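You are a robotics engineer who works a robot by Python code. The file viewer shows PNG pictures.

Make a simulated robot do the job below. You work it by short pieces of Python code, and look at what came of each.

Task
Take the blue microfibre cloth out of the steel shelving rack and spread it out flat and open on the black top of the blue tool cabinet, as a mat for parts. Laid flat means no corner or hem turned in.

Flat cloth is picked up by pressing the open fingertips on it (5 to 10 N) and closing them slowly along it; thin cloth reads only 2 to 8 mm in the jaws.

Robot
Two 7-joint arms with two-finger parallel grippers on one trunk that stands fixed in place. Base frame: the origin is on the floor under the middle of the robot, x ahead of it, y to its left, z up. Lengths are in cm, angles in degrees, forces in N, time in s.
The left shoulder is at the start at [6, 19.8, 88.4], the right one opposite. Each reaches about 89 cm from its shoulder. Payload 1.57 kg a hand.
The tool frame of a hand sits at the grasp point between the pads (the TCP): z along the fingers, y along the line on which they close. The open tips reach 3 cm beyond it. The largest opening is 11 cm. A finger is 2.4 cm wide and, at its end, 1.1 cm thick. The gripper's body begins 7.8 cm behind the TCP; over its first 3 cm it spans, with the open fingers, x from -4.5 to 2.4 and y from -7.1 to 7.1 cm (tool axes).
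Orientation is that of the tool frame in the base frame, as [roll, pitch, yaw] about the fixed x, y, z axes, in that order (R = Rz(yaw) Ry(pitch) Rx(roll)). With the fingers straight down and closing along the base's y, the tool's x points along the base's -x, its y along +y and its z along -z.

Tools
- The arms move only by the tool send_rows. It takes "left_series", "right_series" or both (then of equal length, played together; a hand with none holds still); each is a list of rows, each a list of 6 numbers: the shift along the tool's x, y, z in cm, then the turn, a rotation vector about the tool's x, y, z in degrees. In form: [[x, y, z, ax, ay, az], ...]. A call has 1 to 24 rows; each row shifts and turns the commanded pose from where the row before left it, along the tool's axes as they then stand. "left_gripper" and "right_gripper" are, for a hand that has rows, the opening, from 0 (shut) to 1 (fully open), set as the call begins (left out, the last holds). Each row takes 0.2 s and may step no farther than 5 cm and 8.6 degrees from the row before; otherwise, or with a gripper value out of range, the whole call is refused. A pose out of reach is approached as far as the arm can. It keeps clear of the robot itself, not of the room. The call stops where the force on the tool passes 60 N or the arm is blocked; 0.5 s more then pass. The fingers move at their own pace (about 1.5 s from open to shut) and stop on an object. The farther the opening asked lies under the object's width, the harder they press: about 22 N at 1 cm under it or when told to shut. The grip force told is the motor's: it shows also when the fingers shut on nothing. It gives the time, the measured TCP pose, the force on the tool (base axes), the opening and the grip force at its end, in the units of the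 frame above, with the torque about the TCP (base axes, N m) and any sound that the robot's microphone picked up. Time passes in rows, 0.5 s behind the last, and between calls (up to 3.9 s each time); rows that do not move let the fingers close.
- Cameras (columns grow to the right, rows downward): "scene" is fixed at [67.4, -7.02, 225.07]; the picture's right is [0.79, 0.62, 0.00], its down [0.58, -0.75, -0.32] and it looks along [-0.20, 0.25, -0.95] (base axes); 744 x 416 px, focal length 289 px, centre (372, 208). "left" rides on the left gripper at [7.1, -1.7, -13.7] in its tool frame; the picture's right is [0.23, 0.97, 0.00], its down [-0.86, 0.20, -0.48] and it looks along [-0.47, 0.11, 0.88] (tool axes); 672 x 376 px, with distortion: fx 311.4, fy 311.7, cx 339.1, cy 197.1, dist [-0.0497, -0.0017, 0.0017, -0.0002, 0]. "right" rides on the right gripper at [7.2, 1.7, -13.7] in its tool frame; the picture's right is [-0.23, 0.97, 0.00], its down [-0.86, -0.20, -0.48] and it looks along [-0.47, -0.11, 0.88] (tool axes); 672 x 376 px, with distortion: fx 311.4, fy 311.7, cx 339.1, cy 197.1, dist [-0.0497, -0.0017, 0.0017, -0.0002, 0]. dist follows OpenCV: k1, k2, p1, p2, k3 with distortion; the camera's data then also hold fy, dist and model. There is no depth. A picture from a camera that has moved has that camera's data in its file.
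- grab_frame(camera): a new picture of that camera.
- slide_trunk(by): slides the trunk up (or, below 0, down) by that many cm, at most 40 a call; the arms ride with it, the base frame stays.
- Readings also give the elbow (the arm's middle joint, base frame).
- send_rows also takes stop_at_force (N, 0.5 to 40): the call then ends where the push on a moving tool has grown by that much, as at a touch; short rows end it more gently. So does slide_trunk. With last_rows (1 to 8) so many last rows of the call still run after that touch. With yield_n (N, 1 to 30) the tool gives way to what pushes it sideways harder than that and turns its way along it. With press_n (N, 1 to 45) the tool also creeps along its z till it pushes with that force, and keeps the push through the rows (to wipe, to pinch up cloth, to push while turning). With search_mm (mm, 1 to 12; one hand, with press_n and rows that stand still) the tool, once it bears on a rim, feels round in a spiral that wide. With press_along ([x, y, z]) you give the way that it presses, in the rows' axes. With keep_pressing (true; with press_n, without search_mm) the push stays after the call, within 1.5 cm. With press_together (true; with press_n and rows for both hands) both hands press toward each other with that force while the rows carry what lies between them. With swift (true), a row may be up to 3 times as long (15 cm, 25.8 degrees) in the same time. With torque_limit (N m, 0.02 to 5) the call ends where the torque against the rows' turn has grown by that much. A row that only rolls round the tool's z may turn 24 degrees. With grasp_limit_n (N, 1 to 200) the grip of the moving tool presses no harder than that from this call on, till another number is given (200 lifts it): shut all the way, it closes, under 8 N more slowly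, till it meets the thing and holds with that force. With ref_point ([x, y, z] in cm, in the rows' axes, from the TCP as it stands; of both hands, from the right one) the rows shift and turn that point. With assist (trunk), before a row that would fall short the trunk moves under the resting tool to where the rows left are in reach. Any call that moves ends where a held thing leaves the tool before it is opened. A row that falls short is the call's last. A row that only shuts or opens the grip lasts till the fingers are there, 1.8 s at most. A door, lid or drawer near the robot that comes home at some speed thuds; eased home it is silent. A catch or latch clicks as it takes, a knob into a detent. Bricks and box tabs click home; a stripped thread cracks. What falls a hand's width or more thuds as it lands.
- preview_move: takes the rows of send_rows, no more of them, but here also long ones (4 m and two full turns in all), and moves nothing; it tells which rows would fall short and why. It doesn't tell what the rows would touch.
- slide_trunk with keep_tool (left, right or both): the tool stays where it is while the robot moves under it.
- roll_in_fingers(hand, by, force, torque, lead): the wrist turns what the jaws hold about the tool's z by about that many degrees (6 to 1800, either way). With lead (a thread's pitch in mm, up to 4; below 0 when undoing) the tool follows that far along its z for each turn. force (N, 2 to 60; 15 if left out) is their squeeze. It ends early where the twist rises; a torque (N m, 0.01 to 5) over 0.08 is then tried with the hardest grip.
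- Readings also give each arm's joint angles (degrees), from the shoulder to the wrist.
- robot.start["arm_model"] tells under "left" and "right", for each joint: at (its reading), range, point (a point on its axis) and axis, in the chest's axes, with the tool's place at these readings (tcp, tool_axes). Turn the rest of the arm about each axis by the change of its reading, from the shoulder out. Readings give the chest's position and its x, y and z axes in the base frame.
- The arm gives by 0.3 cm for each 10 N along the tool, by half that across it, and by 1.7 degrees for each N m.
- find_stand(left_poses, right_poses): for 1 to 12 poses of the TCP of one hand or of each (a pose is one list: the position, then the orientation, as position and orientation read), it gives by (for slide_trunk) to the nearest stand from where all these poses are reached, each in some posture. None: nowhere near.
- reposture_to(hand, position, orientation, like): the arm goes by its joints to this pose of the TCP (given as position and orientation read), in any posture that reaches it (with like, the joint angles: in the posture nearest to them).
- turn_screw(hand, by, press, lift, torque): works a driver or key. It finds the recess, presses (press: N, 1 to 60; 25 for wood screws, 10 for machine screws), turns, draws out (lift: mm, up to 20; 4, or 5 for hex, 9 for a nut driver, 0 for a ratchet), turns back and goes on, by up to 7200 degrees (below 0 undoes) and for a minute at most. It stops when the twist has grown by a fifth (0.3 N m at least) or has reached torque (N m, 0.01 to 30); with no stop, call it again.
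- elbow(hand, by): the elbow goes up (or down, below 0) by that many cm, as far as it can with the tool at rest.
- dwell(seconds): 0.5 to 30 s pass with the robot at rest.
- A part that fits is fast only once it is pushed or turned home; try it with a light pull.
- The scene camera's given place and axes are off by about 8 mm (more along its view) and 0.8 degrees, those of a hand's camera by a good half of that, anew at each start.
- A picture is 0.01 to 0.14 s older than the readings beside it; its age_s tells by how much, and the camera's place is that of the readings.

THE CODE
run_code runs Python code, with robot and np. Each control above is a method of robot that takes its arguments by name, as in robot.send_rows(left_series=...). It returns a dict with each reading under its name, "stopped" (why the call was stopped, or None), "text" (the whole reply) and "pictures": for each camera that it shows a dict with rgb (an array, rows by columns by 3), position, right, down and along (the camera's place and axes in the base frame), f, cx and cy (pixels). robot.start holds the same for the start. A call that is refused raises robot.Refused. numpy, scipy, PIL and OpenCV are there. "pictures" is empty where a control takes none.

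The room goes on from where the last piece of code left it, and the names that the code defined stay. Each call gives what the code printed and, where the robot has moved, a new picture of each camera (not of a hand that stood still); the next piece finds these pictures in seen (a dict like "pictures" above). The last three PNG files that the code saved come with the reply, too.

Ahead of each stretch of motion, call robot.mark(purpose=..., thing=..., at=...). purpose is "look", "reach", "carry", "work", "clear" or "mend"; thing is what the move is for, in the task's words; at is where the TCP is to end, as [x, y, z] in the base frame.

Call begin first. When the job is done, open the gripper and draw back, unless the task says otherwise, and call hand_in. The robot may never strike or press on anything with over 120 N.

Request:
begin()

```text
The code runs in /workdir/runs/start0.
t: 0.0
left_position: [31.18, 28.92, 90.79]
left_orientation: [179.9, 0.0, 180.0]
left_ft_force: [-0.6, -0.7, -0.1]
left_wrist_torque: [0.01, 0.02, 0.03]
left_opening: 11.0
left_finger_force: 0.1
left_joint angles: [12.2, -23.4, 9.9, 121.6, -16.3, 80.8, -0.5]
left_elbow: [-2.45, 27.7, 117.29]
right_position: [43.34, -19.96, 90.81]
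right_orientation: [-180.0, 0.0, 180.0]
right_ft_force: [-0.2, 0.5, 0.2]
right_wrist_torque: [0.02, 0.0, -0.01]
right_opening: 11.0
right_finger_force: 0.0
right_joint angles: [-8.8, 2.8, 5.2, 102.6, -20.0, 80.3, 18.4]
right_elbow: [11.01, -29.29, 117.57]
trunk travel left (down, up): [-33.2, 25.8]
chest position: [0.03, 0.08, 88.38]
chest axes: [[1.0, -0.0001, -0.0007], [0.0001, 1.0, -0.0001], [0.0007, 0.0001, 1.0]]
at 0 s; pictures: scene, right, left
```

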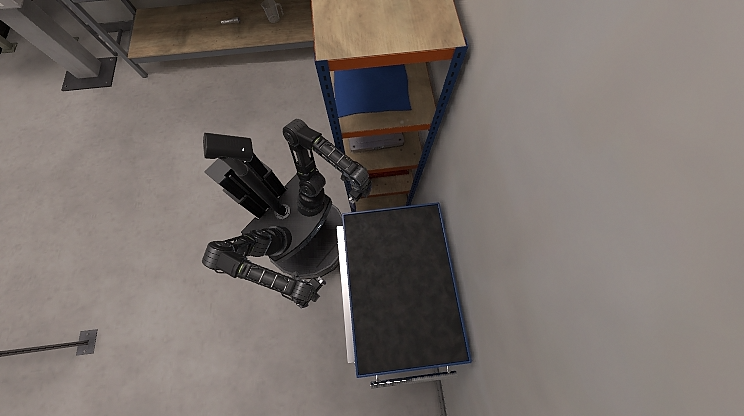

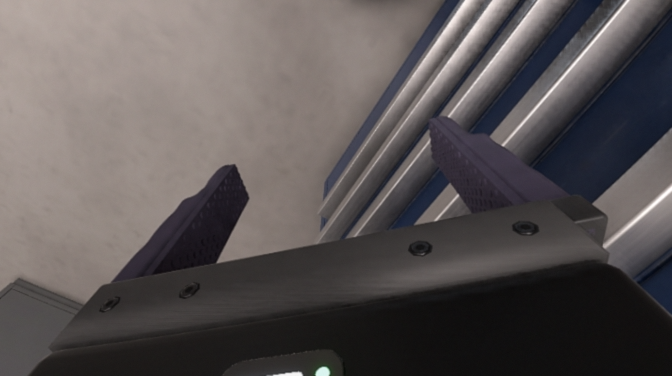

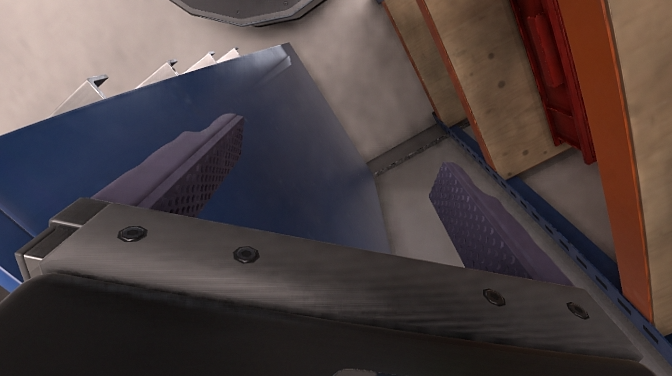

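```python
import numpy as np, cv2
from PIL import Image
S=robot.start
print(S.keys())
for k,p in S['pictures'].items():
    print(k,{a:(b if a!='rgb' else b.shape) for a,b in p.items()})
print(S['arm_model'])
im=S['pictures']['scene']['rgb']
c=im[0:240,280:500]
Image.fromarray(cv2.resize(c,None,fx=5,fy=5,interpolation=cv2.INTER_CUBIC)).save('a.png')
c=im[170:416,280:520]
Image.fromarray(cv2.resize(c,None,fx=4,fy=4,interpolation=cv2.INTER_CUBIC)).save('b.png')
```

```text
dict_keys(['stopped', 'text', 't', 'left_position', 'left_orientation', 'left_ft_force', 'left_wrist_torque', 'left_opening', 'left_finger_force', 'left_joint angles', 'left_elbow', 'right_position', 'right_orientation', 'right_ft_force', 'right_wrist_torque', 'right_opening', 'right_finger_force', 'right_joint angles', 'right_elbow', 'trunk travel left (down, up)', 'chest position', 'chest axes', 'pictures', 'arm_model'])
scene {'position': array([ 67.4 ,  -7.02, 225.07]), 'right': array([0.7868, 0.6173, 0.    ]), 'down': array([ 0.5846, -0.7452, -0.3208]), 'along': array([-0.198 ,  0.2524, -0.9471]), 'f': 289.4, 'cx': 372.0, 'cy': 208.0, 'age_s': 0.107, 'rgb': (416, 744, 3)}
right {'position': array([ 36.26, -18.1 , 104.42]), 'right': array([ 2.281e-01,  9.736e-01, -6.000e-04]), 'down': array([ 0.8554, -0.2001,  0.4777]), 'along': array([ 0.465 , -0.1095, -0.8786]), 'f': 311.4, 'cx': 339.1, 'cy': 197.1, 'fy': 311.7, 'dist': array([-0.0497, -0.0017,  0.0017, -0.0002,  0.    ]), 'model': 'radial', 'age_s': 0.108, 'rgb': (376, 672, 3)}
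left {'position': array([ 24.03,  27.4 , 104.43]), 'right': array([-2.276e-01,  9.738e-01, -6.000e-04]), 'down': array([0.8551, 0.2002, 0.4782]), 'along': array([ 0.4657,  0.1083, -0.8783]), 'f': 311.4, 'cx': 339.1, 'cy': 197.1, 'fy': 311.7, 'dist': array([-0.0497, -0.0017,  0.0017, -0.0002,  0.    ]), 'model': 'radial', 'age_s': 0.087, 'rgb': (376, 672, 3)}
{'left': {'at': [12.18, -23.35, 9.94, 121.55, -16.32, 80.78, -0.48], 'range': [[-129.0, 129.0], [-84.0, 118.0], [-147.0, 147.0], [2.0, 147.0], [-164.0, 164.0], [-81.0, 81.0], [-172.0, 172.0]], 'point': [[5.95, 14.34, -15.03], [5.94, 19.83, 0.03], [2.35, 22.01, 8.26], [-2.7, 27.66, 28.77], [8.43, 28.77, 30.48], [30.92, 28.95, 26.84], [30.92, 28.95, 19.84]], 'axis': [[-0.0007, 0.3428, 0.9394], [-0.2108, 0.9183, -0.3352], [0.3881, -0.2361, -0.8909], [-0.0527, 0.9594, -0.2772], [-0.9872, -0.0081, 0.1595], [-0.0082, 1.0, 0.0001], [-0.0007, -0.0001, 1.0]], 'slides': [False, False, False, False, False, False, False], 'tcp': [30.93, 28.95, 2.54], 'tool_axes': [[-1.0, 0.0001, -0.0007], [0.0001, 1.0, 0.0001], [0.0007, 0.0001, -1.0]]}, 'right': {'at': [-8.81, 2.82, 5.22, 102.58, -19.99, 80.28, 18.43], 'range': [[-129.0, 129.0], [-84.0, 118.0], [-147.0, 147.0], [2.0, 147.0], [-164.0, 164.0], [-81.0, 81.0], [-172.0, 172.0]], 'point': [[5.95, -14.36, -15.03], [5.94, -19.85, 0.03], [6.38, -22.95, 8.72], [10.91, -29.31, 29.14], [21.87, -26.96, 30.68], [43.17, -19.86, 26.85], [43.18, -19.86, 19.85]], 'axis': [[0.0007, 0.343, -0.9393], [-0.1534, 0.9283, 0.3389], [0.048, -0.3355, 0.9408], [-0.2425, 0.9098, 0.3368], [0.9353, 0.3116, -0.1681], [-0.3161, 0.9487, -0.0001], [0.0008, 0.0001, -1.0]], 'slides': [False, False, False, False, False, False, False], 'tcp': [43.19, -19.86, 2.55], 'tool_axes': [[-1.0, 0.0001, -0.0008], [0.0001, 1.0,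 0.0001], [0.0008, 0.0001, -1.0]]}}
at 0 s; pictures: a.png, b.png
```

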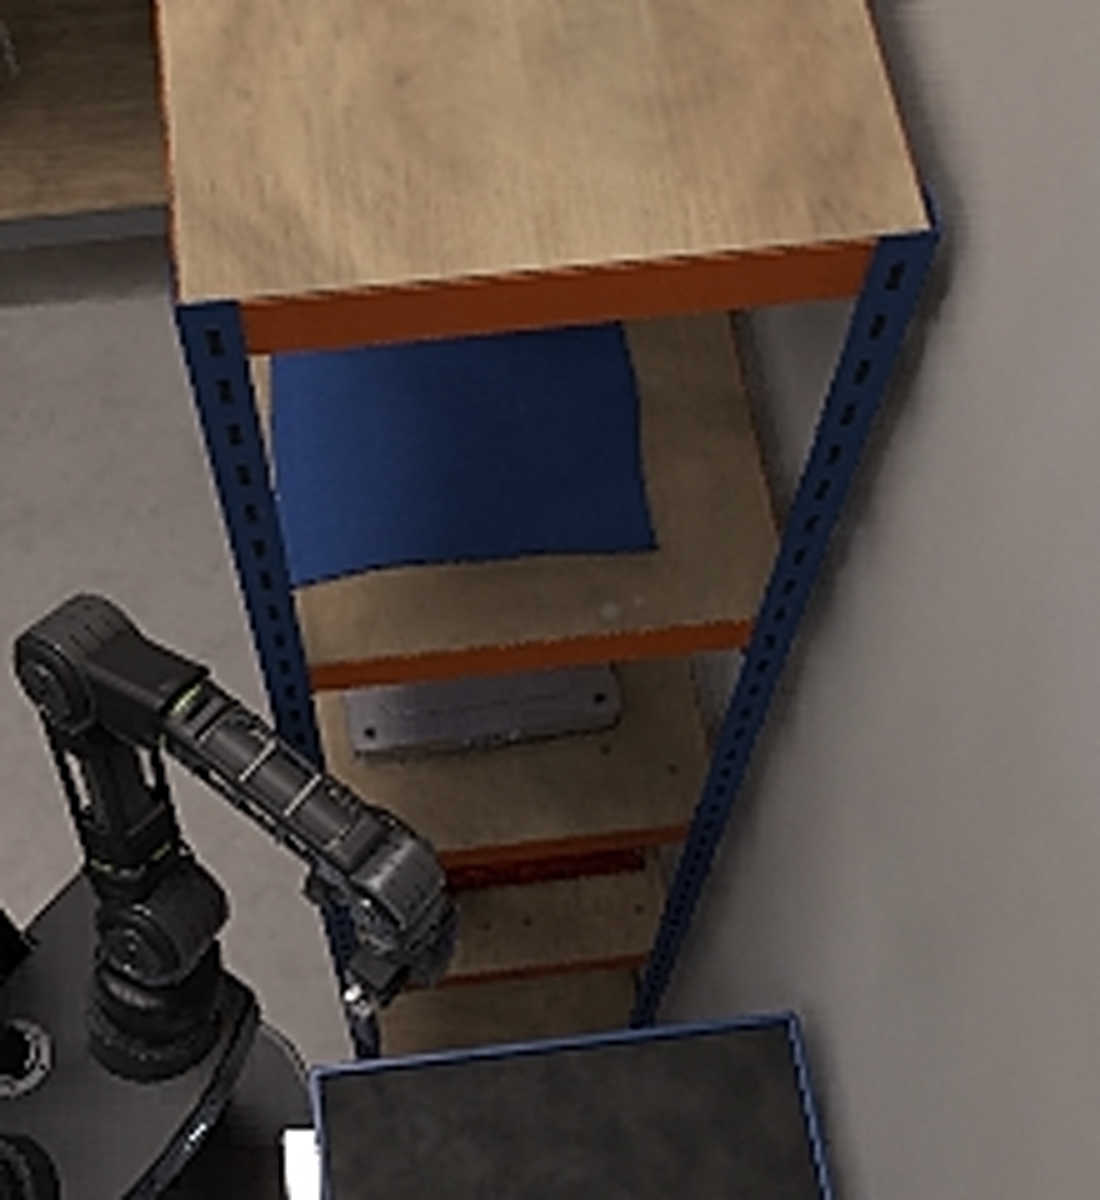

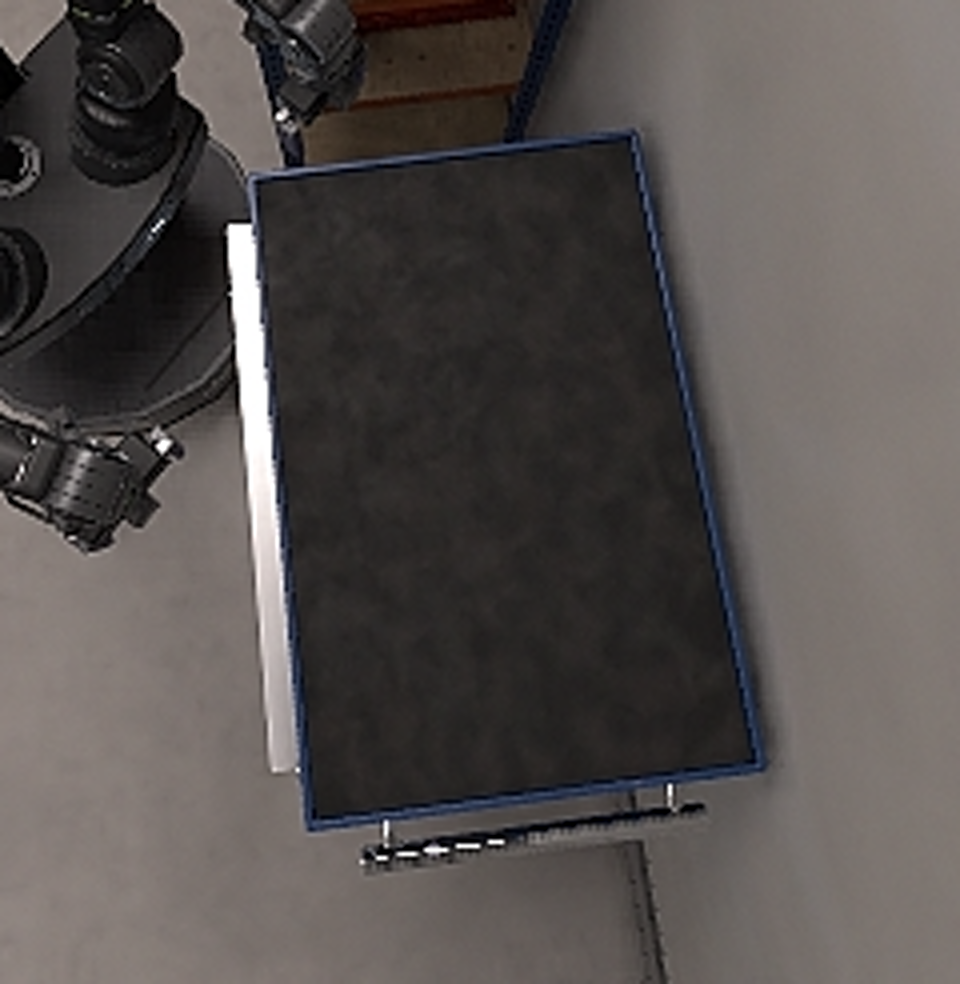

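```python
from scipy.spatial.transform import Rotation as Rot
def ray(p,u,v):
    if 'dist' in p:
        K=np.array([[p['f'],0,p['cx']],[0,p['fy'],p['cy']],[0,0,1]])
        x,y=cv2.undistortPoints(np.array([[[u,v]]],float),K,np.array(p['dist']))[0,0]
    else:
        x,y=(u-p['cx'])/p['f'],(v-p['cy'])/p['f']
    d=x*np.array(p['right'])+y*np.array(p['down'])+np.array(p['along'])
    return np.array(p['position']),d/np.linalg.norm(d)
def atz(p,u,v,z):
    o,d=ray(p,u,v); return o+d*(z-o[2])/d[2]
def proj(p,X):
    X=np.atleast_2d(X)-np.array(p['position'])
    c=np.stack([X@p['right'],X@p['down'],X@p['along']],1)
    if 'dist' in p:
        K=np.array([[p['f'],0,p['cx']],[0,p['fy'],p['cy']],[0,0,1]])
        return cv2.projectPoints(c,np.zeros(3),np.zeros(3),K,np.array(p['dist']))[0][:,0]
    return np.stack([c[:,0]/c[:,2]*p['f']+p['cx'],c[:,1]/c[:,2]*p['f']+p['cy']],1)
def tri(rs):
    A=np.zeros((3,3));b=np.zeros(3)
    for o,d in rs:
        M=np.eye(3)-np.outer(d,d);A+=M;b+=M@o
    X=np.linalg.solve(A,b)
    return X,[np.linalg.norm(np.cross(X-o,d)) for o,d in rs]
def crop(im,x0,y0,x1,y1,s,name,gain=1,grid=None):
    c=cv2.resize(im[y0:y1,x0:x1],None,fx=s,fy=s,interpolation=cv2.INTER_CUBIC)
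    c=np.clip(c.astype(float)*gain,0,255).astype(np.uint8)
    if grid:
        for x in range((x0//grid+1)*grid,x1,grid):
            cv2.line(c,(int((x-x0+.5)*s),0),(int((x-x0+.5)*s),8),(255,255,0),1);cv2.putText(c,str(x),(int((x-x0)*s)-10,20),0,.4,(255,255,0))
        for y in range((y0//grid+1)*grid,y1,grid):
            cv2.line(c,(0,int((y-y0+.5)*s)),(8,int((y-y0+.5)*s)),(255,255,0),1);cv2.putText(c,str(y),(10,int((y-y0)*s)+5),0,.4,(255,255,0))
    Image.fromarray(c).save(name)
np.set_printoptions(precision=2,suppress=True)
sc=S['pictures']['scene'];L=S['pictures']['left'];Rr=S['pictures']['right']
for z in (70,80,85,90,95):
    P=np.array([atz(sc,*q,z) for q in [(342.3,213.2),(439,202),(471.2,361.8),(356.3,377.2)]])
    print(z,P[:,:2].tolist().__repr__()[:0],P[:,:2].ravel(),[round(np.linalg.norm(P[i]-P[i-1]),1) for i in range(4)])
for z in (140,150,160,170,180):
    P=np.array([atz(sc,*q,z) for q in [(315.3,60.5),(467.2,46)]]);print(z,P.ravel(),np.linalg.norm(P[0]-P[1]))
print(atz(L,443,128,0),atz(L,367,163,0))
crop(L['rgb'],0,0,672,376,2,'a.png',1.4,50)
crop(Rr['rgb'],0,0,672,376,2,'b.png',1.4,50)
```

```text
70  [ 23.75  21.57  62.79  60.71 120.46   2.41  81.22 -36.65] [np.float64(81.8), np.float64(55.3), np.float64(82.0), np.float64(55.4)]
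80  [ 26.56  19.72  63.09  56.34 117.04   1.8   80.33 -34.74] [np.float64(76.5), np.float64(51.7), np.float64(76.7), np.float64(51.8)]
85  [ 27.97  18.8   63.23  54.16 115.32   1.5   79.88 -33.78] [np.float64(73.9), np.float64(49.9), np.float64(74.1), np.float64(50.0)]
90  [ 29.38  17.88  63.38  51.97 113.61   1.19  79.44 -32.83] [np.float64(71.3), np.float64(48.2), np.float64(71.4), np.float64(48.2)]
95  [ 30.78  16.96  63.53  49.79 111.9    0.89  78.99 -31.87] [np.float64(68.6), np.float64(46.4), np.float64(68.8), np.float64(46.4)]
140 [ -3.18  48.48 140.    37.87  89.7  140.  ] 58.16758115417379
150 [  5.12  41.96 150.    41.34  78.33 150.  ] 51.32996728863086
160 [ 13.41  35.44 160.    44.81  66.96 160.  ] 44.49235342308792
170 [ 21.71  28.91 170.    48.28  55.59 170.  ] 37.65473955754497
180 [ 30.01  22.39 180.    51.76  44.22 180.  ] 30.81712569200203
[44.96 68.87  0.  ] [63.48 46.89  0.  ]
at 0 s; pictures: a.png, b.png
```

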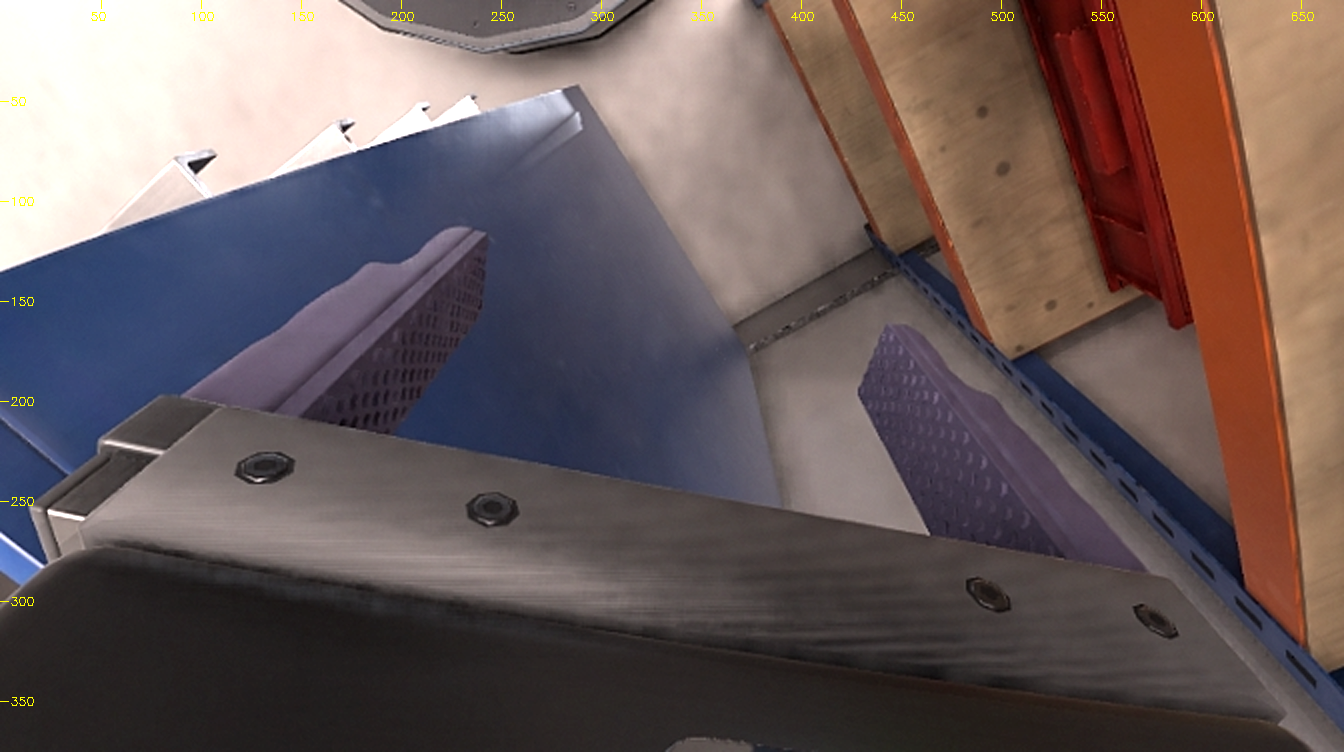

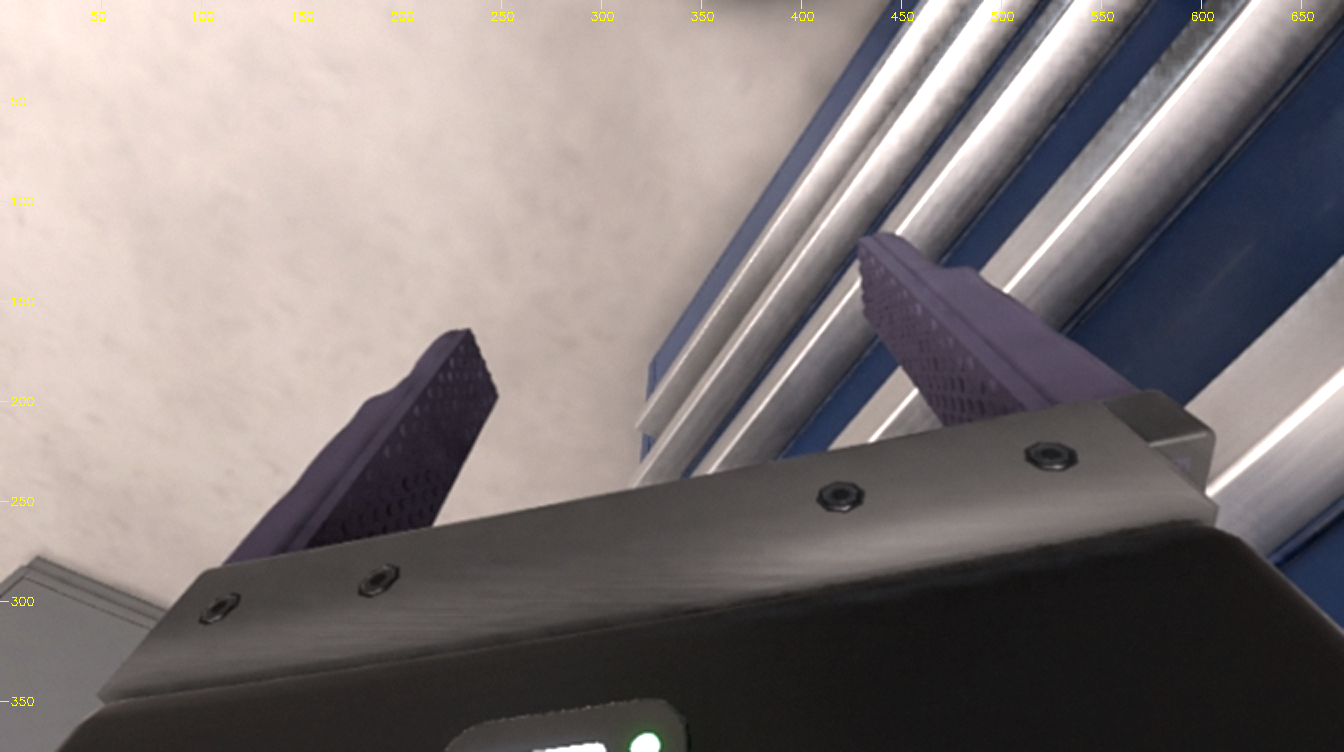

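```python
s2=np.sqrt(.5)
M=np.array([[s2,s2,0],[-s2,s2,0],[0,0,1]])  # room: A toward the wall, C along the wall toward the rack, z
def toR(X): return np.asarray(X)@M.T
def toB(X): return np.asarray(X)@M
def atplane(p,u,v,ax,val):
    o,d=ray(p,u,v);o=toR(o);d=toR(d);return o+d*(val-o[ax])/d[ax]
# cabinet front-left vertical edge seen by left cam
print('cab edge', [atplane(L,u,v,2,50) for u,v in [(288,43),(150,85),(0,135)]])
o=toR(L['position']);print('Lcam',o,'scene',toR(sc['position']),'Rcam',toR(Rr['position']))
for z in (80,85,90,95,100): print(z,toR(atz(sc,342.3,213.2,z)),toR(atz(sc,439,202,z)),toR(atz(sc,356.3,377.2,z)))
for C in (-8,-9,-10,-11,-12):
    print(C,[atplane(L,u,v,1,C) for u,v in [(288,43),(0,135),(367,163),(0,268),(18,288)]])
print('post foot',atplane(L,433,113,2,0))
for C in (15,16,17,18):
    print('C',C)
    for n,q in dict(topL=(315.3,60.5),topR=(467.2,46),sh1L=(341.8,133),sh1R=(430,123.2),sh1Lb=(342.3,138),sh2R=(417.5,164.5),sh3R=(409,191),beamb=(329.5,71)).items():
        print('  ',n,atplane(sc,*q,1,C))
    for n,q in dict(s2=(604,0),s2b=(652,322),s2low=(559,0),s3=(425,0),s3b=(497,170),s4=(385,8),s4b=(441,125)).items():
        print('  L',n,atplane(L,*q,1,C))
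crop(sc['rgb'],305,40,445,160,8,'a.png',1.6,10)
```

```text
cab edge [array([33.58, -5.47, 50.  ]), array([ 26.03, -29.16,  50.  ]), array([ 15.42, -61.45,  50.  ])]
Lcam [ 36.37   2.38 104.43] scene [ 42.7  -52.62 225.07] Rcam [ 12.84 -38.44 104.42]
80 [32.73 -4.84 80.  ] [84.45 -4.77 80.  ] [ 32.24 -81.36  80.  ]
85 [33.07 -6.48 85.  ] [83.01 -6.42 85.  ] [ 32.6  -80.37  85.  ]
90 [33.42 -8.13 90.  ] [81.57 -8.07 90.  ] [ 32.96 -79.38  90.  ]
95 [33.76 -9.78 95.  ] [80.13 -9.72 95.  ] [ 33.32 -78.39  95.  ]
100 [ 34.1  -11.42 100.  ] [ 78.69 -11.37 100.  ] [ 33.68 -77.4  100.  ]
-8 [array([32.69, -8.  , 32.5 ]), array([32.96, -8.  , 95.58]), array([67.04, -8.  , 27.58]), array([36.11, -8.  , 98.63]), array([36.79, -8.  , 98.76])]
-9 [array([32.33, -9.  , 25.58]), array([32.63, -9.  , 94.72]), array([69.99, -9.  , 20.18]), array([36.09, -9.  , 98.07]), array([36.83, -9.  , 98.21])]
-10 [array([ 31.98, -10.  ,  18.65]), array([ 32.3 , -10.  ,  93.87]), array([ 72.94, -10.  ,  12.77]), array([ 36.07, -10.  ,  97.52]), array([ 36.87, -10.  ,  97.66])]
-11 [array([ 31.62, -11.  ,  11.72]), array([ 31.98, -11.  ,  93.02]), array([ 75.9 , -11.  ,   5.37]), array([ 36.04, -11.  ,  96.96]), array([ 36.91, -11.  ,  97.12])]
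-12 [array([ 31.27, -12.  ,   4.79]), array([ 31.65, -12.  ,  92.17]), array([ 78.85, -12.  ,  -2.03]), array([ 36.02, -12.  ,  96.4 ]), array([ 36.95, -12.  ,  96.57])]
post foot [73.95 16.06 -0.  ]
C 15
   topL [ 34.61  15.   160.54]
   topR [ 78.68  15.   160.63]
   sh1L [ 38.49  15.   123.41]
   sh1R [ 74.81  15.   123.86]
   sh1Lb [ 38.34  15.   119.74]
   sh2R [75.15 15.   87.23]
   sh3R [75.16 15.   49.92]
   beamb [ 38.06  15.   156.23]
  L s2 [42.06 15.   86.35]
  L s2b [71.4  15.   86.19]
  L s2low [41.83 15.   82.57]
  L s3 [39.4  15.   52.67]
  L s3b [70.59 15.   52.86]
  L s4 [38.04 15.   13.61]
  L s4b [73.98 15.   12.62]
C 16
   topL [ 34.49  16.   159.59]
   topR [ 79.22  16.   159.68]
   sh1L [ 38.43  16.   121.9 ]
   sh1R [ 75.29  16.   122.36]
   sh1Lb [ 38.27  16.   118.18]
   sh2R [75.63 16.   85.19]
   sh3R [75.64 16.   47.33]
   beamb [ 37.99  16.   155.22]
  L s2 [42.51 16.   84.91]
  L s2b [74.18 16.   84.74]
  L s2low [42.26 16.   80.84]
  L s3 [39.64 16.   48.56]
  L s3b [73.3  16.   48.77]
  L s4 [38.18 16.    6.41]
  L s4b [76.97 16.    5.34]
C 17
   topL [ 34.37  17.   158.64]
   topR [ 79.75  17.   158.72]
   sh1L [ 38.37  17.   120.4 ]
   sh1R [ 75.76  17.   120.87]
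   sh1Lb [ 38.21  17.   116.62]
   sh2R [76.11 17.   83.15]
   sh3R [76.12 17.   44.74]
   beamb [ 37.92  17.   154.2 ]
  L s2 [42.96 17.   83.48]
  L s2b [76.96 17.   83.29]
  L s2low [42.69 17.   79.11]
  L s3 [39.88 17.   44.46]
  L s3b [76.01 17.   44.69]
  L s4 [38.31 17.   -0.79]
  L s4b [79.95 17.   -1.94]
C 18
   topL [ 34.25  18.   157.68]
   topR [ 80.28  18.   157.77]
   sh1L [ 38.31  18.   118.9 ]
   sh1R [ 76.24  18.   119.37]
   sh1Lb [ 38.15  18.   115.07]
   sh2R [76.59 18.   81.11]
   sh3R [76.6  18.   42.15]
   beamb [ 37.85  18.   153.18]
  L s2 [43.41 18.   82.05]
  L s2b [79.74 18.   81.85]
  L s2low [43.13 18.   77.38]
  L s3 [40.12 18.   40.36]
  L s3b [78.72 18.   40.6 ]
  L s4 [38.44 18.   -7.99]
  L s4b [82.93 18.   -9.21]
at 0 s; pictures: a.png
```

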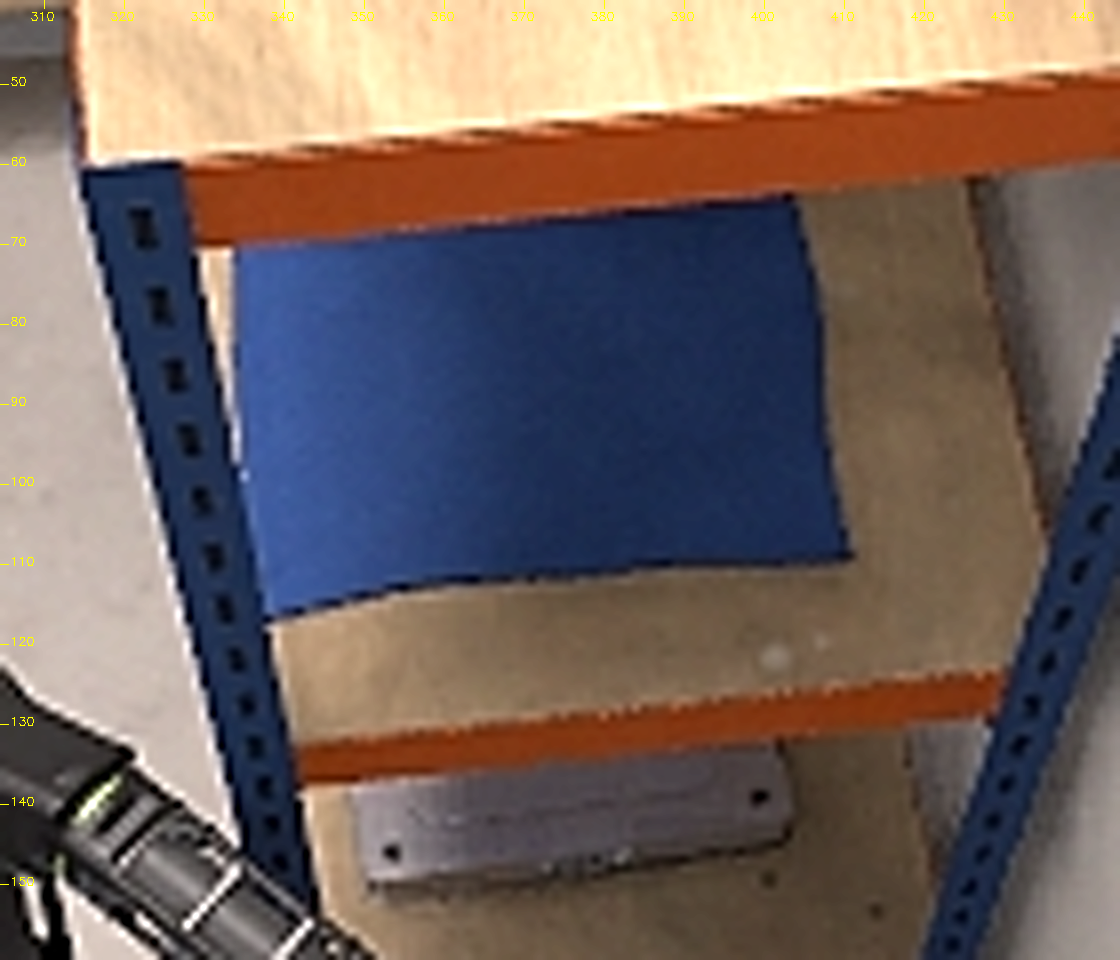

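```python
for q in [(337.5,117),(345,115),(355,112.3),(375,111),(395,109.8),(410.8,109.5),(407.5,95),(407,80),(403.8,64),(333.5,70),(334,85),(334.7,100),(425.5,62),(435,107)]:
    print(q,atplane(sc,*q,2,122.3))
def ortho(p,z,A0,A1,C0,C1,res=8):
    a=np.arange(A0,A1,1/res);c=np.arange(C1,C0,-1/res)
    AA,CC=np.meshgrid(a,c)
    X=toB(np.stack([AA.ravel(),CC.ravel(),np.full(AA.size,z)],1))
    uv=proj(p,X).reshape(*AA.shape,2).astype(np.float32)
    dep=((X-p['position'])@p['along']).reshape(AA.shape)
    uv[dep<=1]=-10
    im=cv2.remap(p['rgb'],uv[...,0],uv[...,1],cv2.INTER_CUBIC)
    im=np.ascontiguousarray(im)
    for A in range(int(np.ceil(A0/5))*5,int(A1),5):
        x=int((A-A0)*res);cv2.line(im,(x,0),(x,8),(255,255,0));cv2.putText(im,str(A),(x-8,20),0,.4,(255,255,0))
    for C in range(int(np.ceil(C0/5))*5,int(C1),5):
        y=int((C1-C)*res);cv2.line(im,(0,y),(8,y),(255,255,0));cv2.putText(im,str(C),(10,y+4),0,.4,(255,255,0))
    return im
def save(im,n,g=1): Image.fromarray(np.clip(im.astype(float)*g,0,255).astype(np.uint8)).save(n)
save(ortho(sc,122.2,25,90,5,70,12),'a.png',1.5)
save(ortho(sc,97.5,20,90,-90,0,10),'b.png',1.5)
print('shoulders',toR([6,19.8,88.4]),toR([6,-19.8,88.4]),'TCPs',toR(S['left_position']),toR(S['right_position']))
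```

```text
(337.5, 117) [ 37.33  23.7  122.3 ]
(345, 115) [ 40.54  24.31 122.3 ]
(355, 112.3) [ 44.86  25.15 122.3 ]
(375, 111) [ 53.32  24.79 122.3 ]
(395, 109.8) [ 61.81  24.37 122.3 ]
(410.8, 109.5) [ 68.48  23.72 122.3 ]
(407.5, 95) [ 68.28  31.28 122.3 ]
(407, 80) [ 69.34  39.26 122.3 ]
(403.8, 64) [ 69.33  48.28 122.3 ]
(333.5, 70) [ 37.59  48.68 122.3 ]
(334, 85) [ 37.16  40.4  122.3 ]
(334.7, 100) [ 36.84  32.44 122.3 ]
(425.5, 62) [ 79.25  48.24 122.3 ]
(435, 107) [ 78.9   23.74 122.3 ]
shoulders [18.24  9.76 88.4 ] [ -9.76 -18.24  88.4 ] TCPs [42.5  -1.6  90.79] [ 16.53 -44.76  90.81]
at 0 s; pictures: a.png, b.png
```

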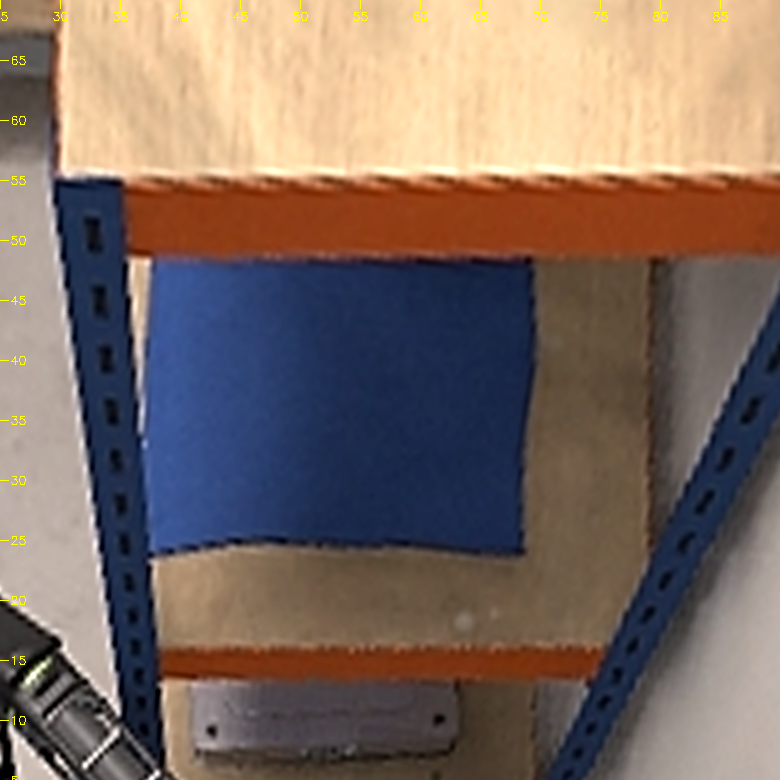

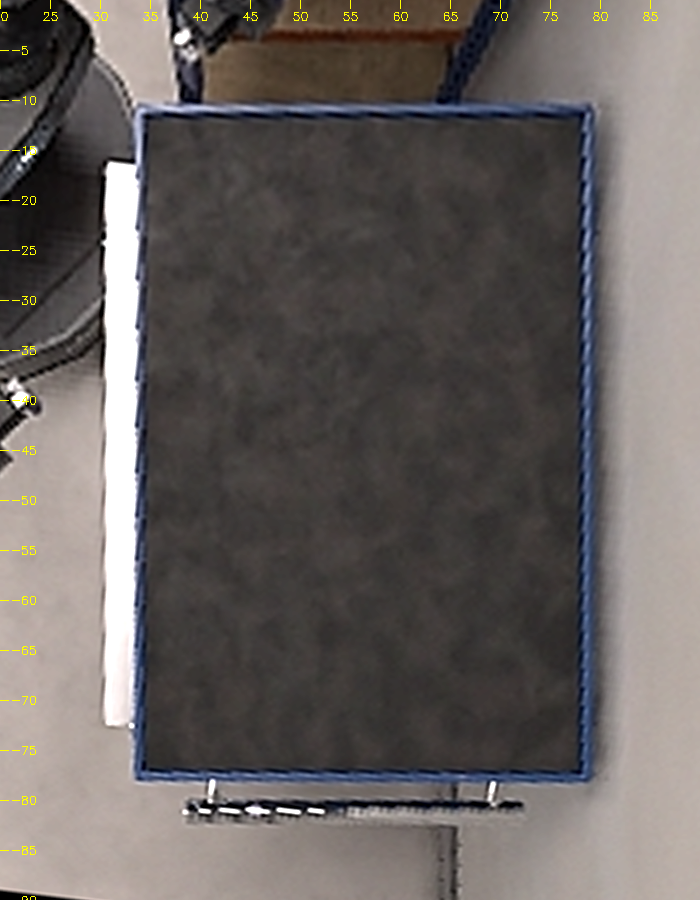

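```python
from scipy.optimize import least_squares
AM=S['arm_model']
def fk(h,q,chest):
    m=AM[h];R=np.eye(3);t=np.zeros(3);pts=[];axs=[]
    for i in range(7):
        p=np.array(m['point'][i]);a=np.array(m['axis'][i]);a=a/np.linalg.norm(a)
        pts.append(R@p+t);axs.append(R@a)
        Ri=Rot.from_rotvec(a*np.radians(q[i]-m['at'][i])).as_matrix()
        t=R@(p-Ri@p)+t;R=R@Ri
    T=R@np.array(m['tcp'])+t;Rt=R@np.array(m['tool_axes']).T
    c=np.array([0.2,0.0,chest-0.1])
    return T+c,Rt,np.array(pts)+c,np.array(axs)
def tool(yaw,tilt,roll=0):
    # yaw: heading in the room from +A toward +C; tilt from straight down; roll about tool z
    R0=np.diag([-1.,1,-1])
    return Rot.from_euler('z',45+yaw,degrees=True).as_matrix()@Rot.from_euler('y',-tilt,degrees=True).as_matrix()@R0@Rot.from_euler('z',roll,degrees=True).as_matrix()
def eul(R): return Rot.from_matrix(R).as_euler('xyz',degrees=True)
def Rof(e): return Rot.from_euler('xyz',e,degrees=True).as_matrix()
def ik(h,P,R,chest,q0,w=0.002):
    rg=np.array(AM[h]['range'])
    def f(q):
        T,Rt,_,_=fk(h,q,chest)
        return np.r_[T-P,np.degrees(Rot.from_matrix(Rt@R.T).as_rotvec())*.5,w*(q-q0)]
    r=least_squares(f,np.clip(q0,rg[:,0]+1.1,rg[:,1]-1.1),bounds=(rg[:,0]+1,rg[:,1]-1),max_nfev=60)
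    return r.x,np.linalg.norm(r.fun[:6])
print(fk('left',S['left_joint angles'],88.38)[0],fk('right',S['right_joint angles'],88.38)[0],toR(tool(0,45)[:,2]))
def tcp_from_tip(tipR,R):
    # lowest fingertip edge at tipR (room coordinates)
    sx=-np.sign(R[2,0]) if abs(R[2,0])>1e-3 else 0
    return toB(tipR)-R[:,2]*3-R[:,0]*1.0*sx
for h,tip in (('right',(38.5,28,122.3)),('left',(38.5,52,122.3))):
    q0=np.array(S[h+'_joint angles'])
    for yaw in (0,10,20,30,45):
        for tilt in (30,40,50,60):
            R=tool(yaw,tilt);P=tcp_from_tip(tip,R)
            q,e=ik(h,P,R,114,q0)
            T,Rt,pts,_=fk(h,q,114)
            print(h,yaw,tilt,round(e,2),q.round(0),'elb',toR(pts[3]).round(0),'wr',toR(pts[5]).round(0))
```

```text
[31.09 28.96 90.8 ] [ 43.37 -19.89  90.82] [ 0.71  0.   -0.71]
right 0 30 2.35 [-103.   65.  -23.   32.   -0.   80.   45.] elb [  3.   2. 133.] wr [ 24.  26. 145.]
right 0 40 0.0 [-97.  64.   8.  35. -36.  79.  57.] elb [  4.   1. 134.] wr [ 22.  28. 144.]
right 0 50 0.0 [-98.  55.  10.  55. -49.  68.  70.] elb [  2.  -1. 137.] wr [ 18.  28. 141.]
right 0 60 0.0 [ 41. -75. 104.  68.  32.  51.  38.] elb [-11.   9. 128.] wr [ 15.  28. 137.]
right 10 30 1.08 [-100.   65.  -18.   30.   -1.   80.   35.] elb [  4.   2. 133.] wr [ 25.  25. 146.]
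right 10 40 0.0 [-92.  56.  14.  49. -38.  69.  51.] elb [  4.  -2. 137.] wr [ 22.  25. 144.]
right 10 50 0.0 [-92.  48.  14.  66. -50.  58.  65.] elb [  1.  -5. 139.] wr [ 19.  24. 141.]
right 10 60 0.0 [ 40. -65. 112.  78.  31.  38.  27.] elb [-13.   7. 132.] wr [ 16.  24. 137.]
right 20 30 0.11 [-96.  65.  -8.  28.  -5.  80.  26.] elb [  6.   1. 133.] wr [ 26.  24. 146.]
right 20 40 0.0 [-87.  51.  18.  57. -36.  62.  43.] elb [  4.  -5. 138.] wr [ 23.  22. 144.]
right 20 50 0.0 [-86.  44.  18.  74. -49.  49.  57.] elb [  2.  -8. 141.] wr [ 19.  21. 141.]
right 20 60 0.0 [-85.  40.  20.  86. -69.  41.  77.] elb [  1.  -9. 142.] wr [ 17.  20. 137.]
right 30 30 0.01 [-86.  62.  18.  35. -25.  77.  22.] elb [  7.  -3. 135.] wr [ 27.  22. 146.]
right 30 40 0.0 [-81.  49.  23.  62. -33.  57.  32.] elb [  5.  -8. 139.] wr [ 24.  20. 144.]
right 30 50 0.0 [-80.  42.  22.  78. -44.  41.  44.] elb [  2. -10. 141.] wr [ 21.  18. 141.]
right 30 60 0.0 [-81.  37.  19.  91. -64.  29.  67.] elb [  0. -11. 142.] wr [ 18.  16. 137.]
right 45 30 0.0 [-81.  61.  24.  38. -22.  74.   5.] elb [  8.  -5. 135.] wr [ 29.  19. 146.]
right 45 40 0.0 [-73.  49.  29.  64. -27.  53.  12.] elb [  6. -10. 139.] wr [ 27.  16. 144.]
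right 45 50 0.0 [-69.  42.  30.  81. -32.  35.  19.] elb [  4. -14. 141.] wr [ 24.  14. 141.]
right 45 60 0.0 [-72.  35.  22.  93. -38.  16.  29.] elb [  1. -14. 143.] wr [ 22.  12. 137.]
left 0 30 0.01 [ 26. -42. -58.  80. -14.  80. -52.] elb [  7.  25. 138.] wr [ 26.  52. 146.]
left 0 40 0.0 [ 14. -64. -46.  86. -35.  80. -39.] elb [  1.  29. 130.] wr [ 22.  52. 144.]
left 0 50 0.0 [ 10. -77. -40.  92. -41.  77. -36.] elb [ -2.  31. 124.] wr [ 18.  52. 141.]
left 0 60 0.0 [ 13. -83. -42.  97. -36.  69. -41.] elb [ -4.  29. 121.] wr [ 15.  52. 137.]
left 10 30 0.0 [ 20. -53. -47.  85. -34.  80. -30.] elb [  4.  27. 135.] wr [ 26.  50. 146.]
left 10 40 0.0 [ 18. -66. -42.  93. -40.  75. -26.] elb [ -1.  28. 130.] wr [ 22.  49. 144.]
left 10 50 0.0 [ 18. -75. -41. 100. -41.  67. -27.] elb [ -4.  28. 126.] wr [ 19.  48. 141.]
left 10 60 0.0 [ 20. -83. -42. 106. -40.  59. -30.] elb [ -6.  27. 123.] wr [ 16.  48. 137.]
left 20 30 0.0 [ 22. -54. -45.  90. -38.  77. -18.] elb [  3.  26. 135.] wr [ 26.  48. 146.]
left 20 40 0.0 [ 25. -62. -42.  99. -39.  67. -17.] elb [ -1.  25. 133.] wr [ 23.  46. 144.]
left 20 50 0.0 [ 27. -71. -42. 106. -41.  58. -18.] elb [ -4.  24. 129.] wr [ 19.  45. 141.]
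left 20 60 0.0 [ 28. -80. -42. 113. -43.  49. -19.] elb [ -7.  23. 125.] wr [ 17.  44. 137.]
left 30 30 0.0 [ 29. -50. -43.  94. -36.  71.  -9.] elb [  4.  24. 137.] wr [ 27.  46. 146.]
left 30 40 0.0 [ 33. -58. -41. 103. -38.  61.  -8.] elb [ -0.  22. 135.] wr [ 24.  44. 144.]
left 30 50 0.0 [ 36. -66. -41. 112. -40.  50.  -8.] elb [ -4.  20. 133.] wr [ 21.  42. 141.]
left 30 60 0.0 [ 39. -73. -43. 120. -42.  38. -10.] elb [ -6.  19. 130.] wr [ 18.  40. 137.]
left 45 30 0.0 [ 40. -44. -40.  98. -34.  65.   5.] elb [  6.  20. 140.] wr [ 29.  43. 146.]
left 45 40 0.0 [ 46. -51. -37. 108. -37.  53.   7.] elb [  2.  17. 139.] wr [ 27.  40. 144.]
left 45 50 0.0 [ 52. -56. -36. 119. -38.  39.   7.] elb [ -0.  14. 138.] wr [ 24.  38. 141.]
left 45 60 0.0 [ 60. -58. -37. 128. -34.  22.   3.] elb [ -1.  11. 138.] wr [ 22.  36. 137.]
at 0 s; pictures: none, as the robot has not moved
```

```python
crop(sc['rgb'],190,105,400,320,5,'a.png',1.8,10)
r=robot.preview_move(left_series=[[0,0,-10,0,0,0]]);print(r)
```

```text
{'stopped': None, 'text': 'left hand would fall short: row 1 (row 1: joint 6 at its end (1 is at the shoulder); short by 8.2 cm and 0.0 degrees; the last pose is in reach with the trunk moved by 10.0 cm; with assist the robot looks for a place from which the rows are in reach)', 'left hand would fall short': 'row 1 (row 1: joint 6 at its end (1 is at the shoulder); short by 8.2 cm and 0.0 degrees; the last pose is in reach with the trunk moved by 10.0 cm; with assist the robot looks for a place from which the rows are in reach)', 'pictures': {}}
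at 0 s; pictures: scene, a.png
```

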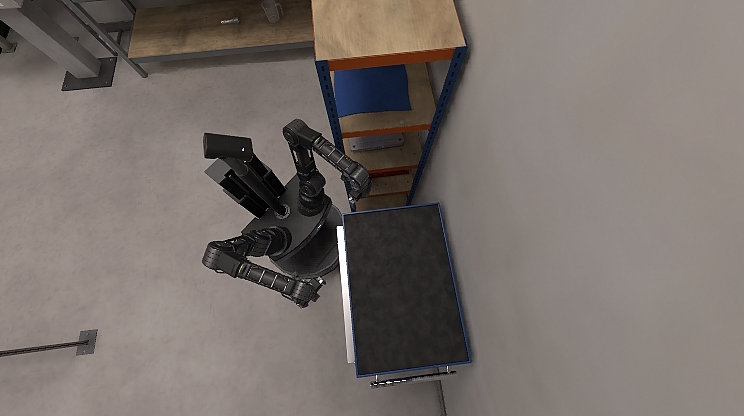

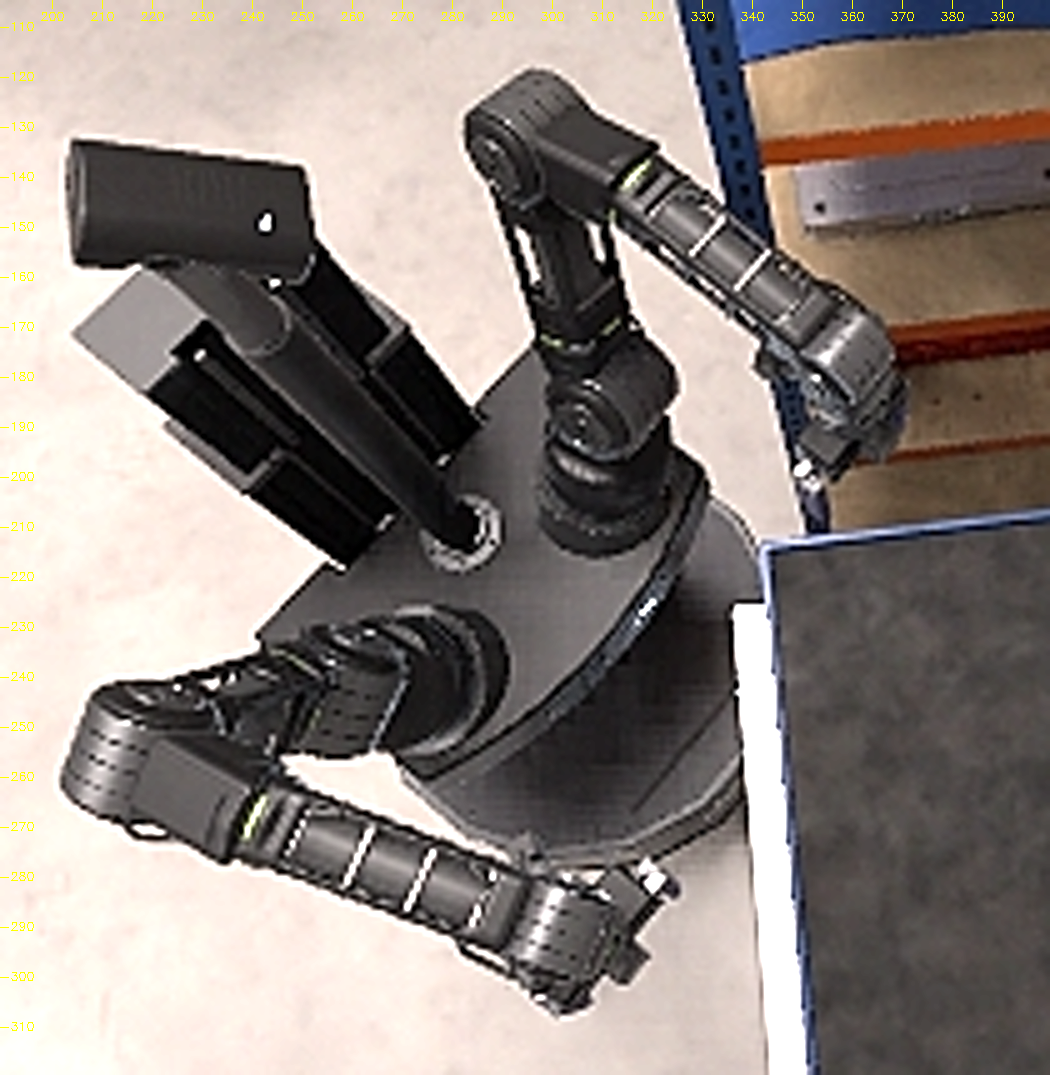

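```python
import time
for z in (68,72,76): print('mast base',atz(sc,282,211,z))
for z in (120,130,140,145,150): print('mast upper',atz(sc,238,167,z),'head',atz(sc,206,145,z),atz(sc,251,149,z),'col',atz(sc,218,170,z))
def pose(P,R): return [float(x) for x in np.r_[P,eul(R)]]
for yaw in (0,10,20,30):
    for tilt in (40,50,60):
        R=tool(yaw,tilt);P=tcp_from_tip((38.5,28,122.3),R)
        r=robot.find_stand(right_poses=[pose(P,R)])
        R2=tool(yaw,tilt);P2=tcp_from_tip((38.5,52,122.3),R2)
        r2=robot.find_stand(left_poses=[pose(P2,R2)])
        print(yaw,tilt,r['text'],'|',r2['text'])
```

```text
mast base [-4.76  1.69 68.  ]
mast base [-2.92  1.47 72.  ]
mast base [-1.08  1.25 76.  ]
mast upper [ -7.78   1.39 120.  ] head [-25.61   0.23 120.  ] [ -9.6   10.41 120.  ] col [-13.11  -4.49 120.  ]
mast upper [ -0.62   0.59 130.  ] head [-16.76  -0.46 130.  ] [ -2.27   8.75 130.  ] col [ -5.45  -4.73 130.  ]
mast upper [  6.53  -0.21 140.  ] head [ -7.91  -1.15 140.  ] [  5.06   7.09 140.  ] col [  2.21  -4.97 140.  ]
mast upper [ 10.11  -0.61 145.  ] head [ -3.48  -1.49 145.  ] [  8.72   6.26 145.  ] col [  6.05  -5.09 145.  ]
mast upper [ 13.69  -1.01 150.  ] head [  0.95  -1.84 150.  ] [ 12.39   5.43 150.  ] col [  9.88  -5.21 150.  ]
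0 40 by: None | by: 20.0
0 50 by: None | by: 20.0
0 60 by: None | by: 20.0
10 40 by: None | by: 20.0
10 50 by: None | by: 20.0
10 60 by: None | by: 20.0
20 40 by: None | by: 20.0
20 50 by: None | by: 20.0
20 60 by: None | by: 10.0
30 40 by: None | by: 20.0
30 50 by: None | by: 20.0
30 60 by: None | by: 10.0
at 0 s; pictures: scene
```

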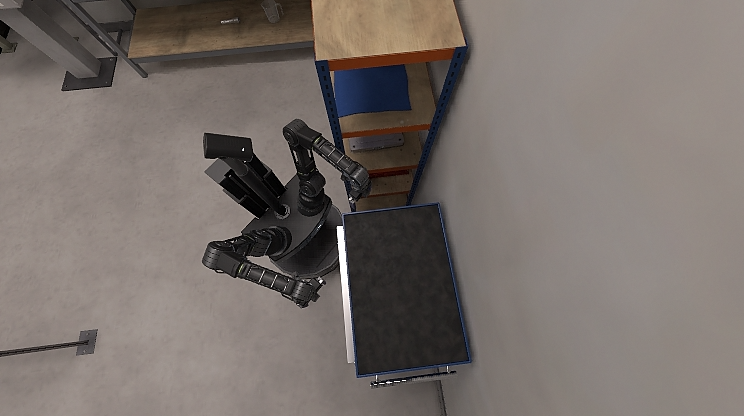

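```python
R2=tool(20,50);P2=tcp_from_tip((38.5,52,122.3),R2)
t0=time.time()
for tip in [(38.5,28,122.3),(30,15,122.3),(38,5,122.3),(38,-5,122.3),(45,-10,122.3)]:
    for yaw in (10,30,50,70):
        out=[]
        for tilt in (45,60,75):
            R=tool(yaw,tilt);P=tcp_from_tip(tip,R)
            r=robot.find_stand(right_poses=[pose(P,R)],left_poses=[pose(P2,R2)])
            out.append(r['text'])
        print(tip,yaw,out)
print(time.time()-t0)
```

```text
(38.5, 28, 122.3) 10 ['by: None', 'by: None', 'by: None']
(38.5, 28, 122.3) 30 ['by: None', 'by: None', 'by: None']
(38.5, 28, 122.3) 50 ['by: None', 'by: None', 'by: 20.0']
(38.5, 28, 122.3) 70 ['by: None', 'by: None', 'by: 20.0']
(30, 15, 122.3) 10 ['by: None', 'by: None', 'by: None']
(30, 15, 122.3) 30 ['by: None', 'by: None', 'by: None']
(30, 15, 122.3) 50 ['by: None', 'by: None', 'by: None']
(30, 15, 122.3) 70 ['by: None', 'by: 20.0', 'by: 20.0']
(38, 5, 122.3) 10 ['by: None', 'by: 20.0', 'by: None']
(38, 5, 122.3) 30 ['by: None', 'by: 20.0', 'by: 20.0']
(38, 5, 122.3) 50 ['by: None', 'by: None', 'by: 20.0']
(38, 5, 122.3) 70 ['by: None', 'by: None', 'by: 20.0']
(38, -5, 122.3) 10 ['by: 20.0', 'by: 20.0', 'by: 20.0']
(38, -5, 122.3) 30 ['by: 20.0', 'by: 20.0', 'by: 20.0']
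(38, -5, 122.3) 50 ['by: 20.0', 'by: 20.0', 'by: 20.0']
(38, -5, 122.3) 70 ['by: 20.0', 'by: 20.0', 'by: 20.0']
(45, -10, 122.3) 10 ['by: None', 'by: 20.0', 'by: 20.0']
(45, -10, 122.3) 30 ['by: 20.0', 'by: 20.0', 'by: 20.0']
(45, -10, 122.3) 50 ['by: 20.0', 'by: 20.0', 'by: 20.0']
(45, -10, 122.3) 70 ['by: 20.0', 'by: 20.0', 'by: 20.0']
9.575016975402832
at 0 s; pictures: scene
```

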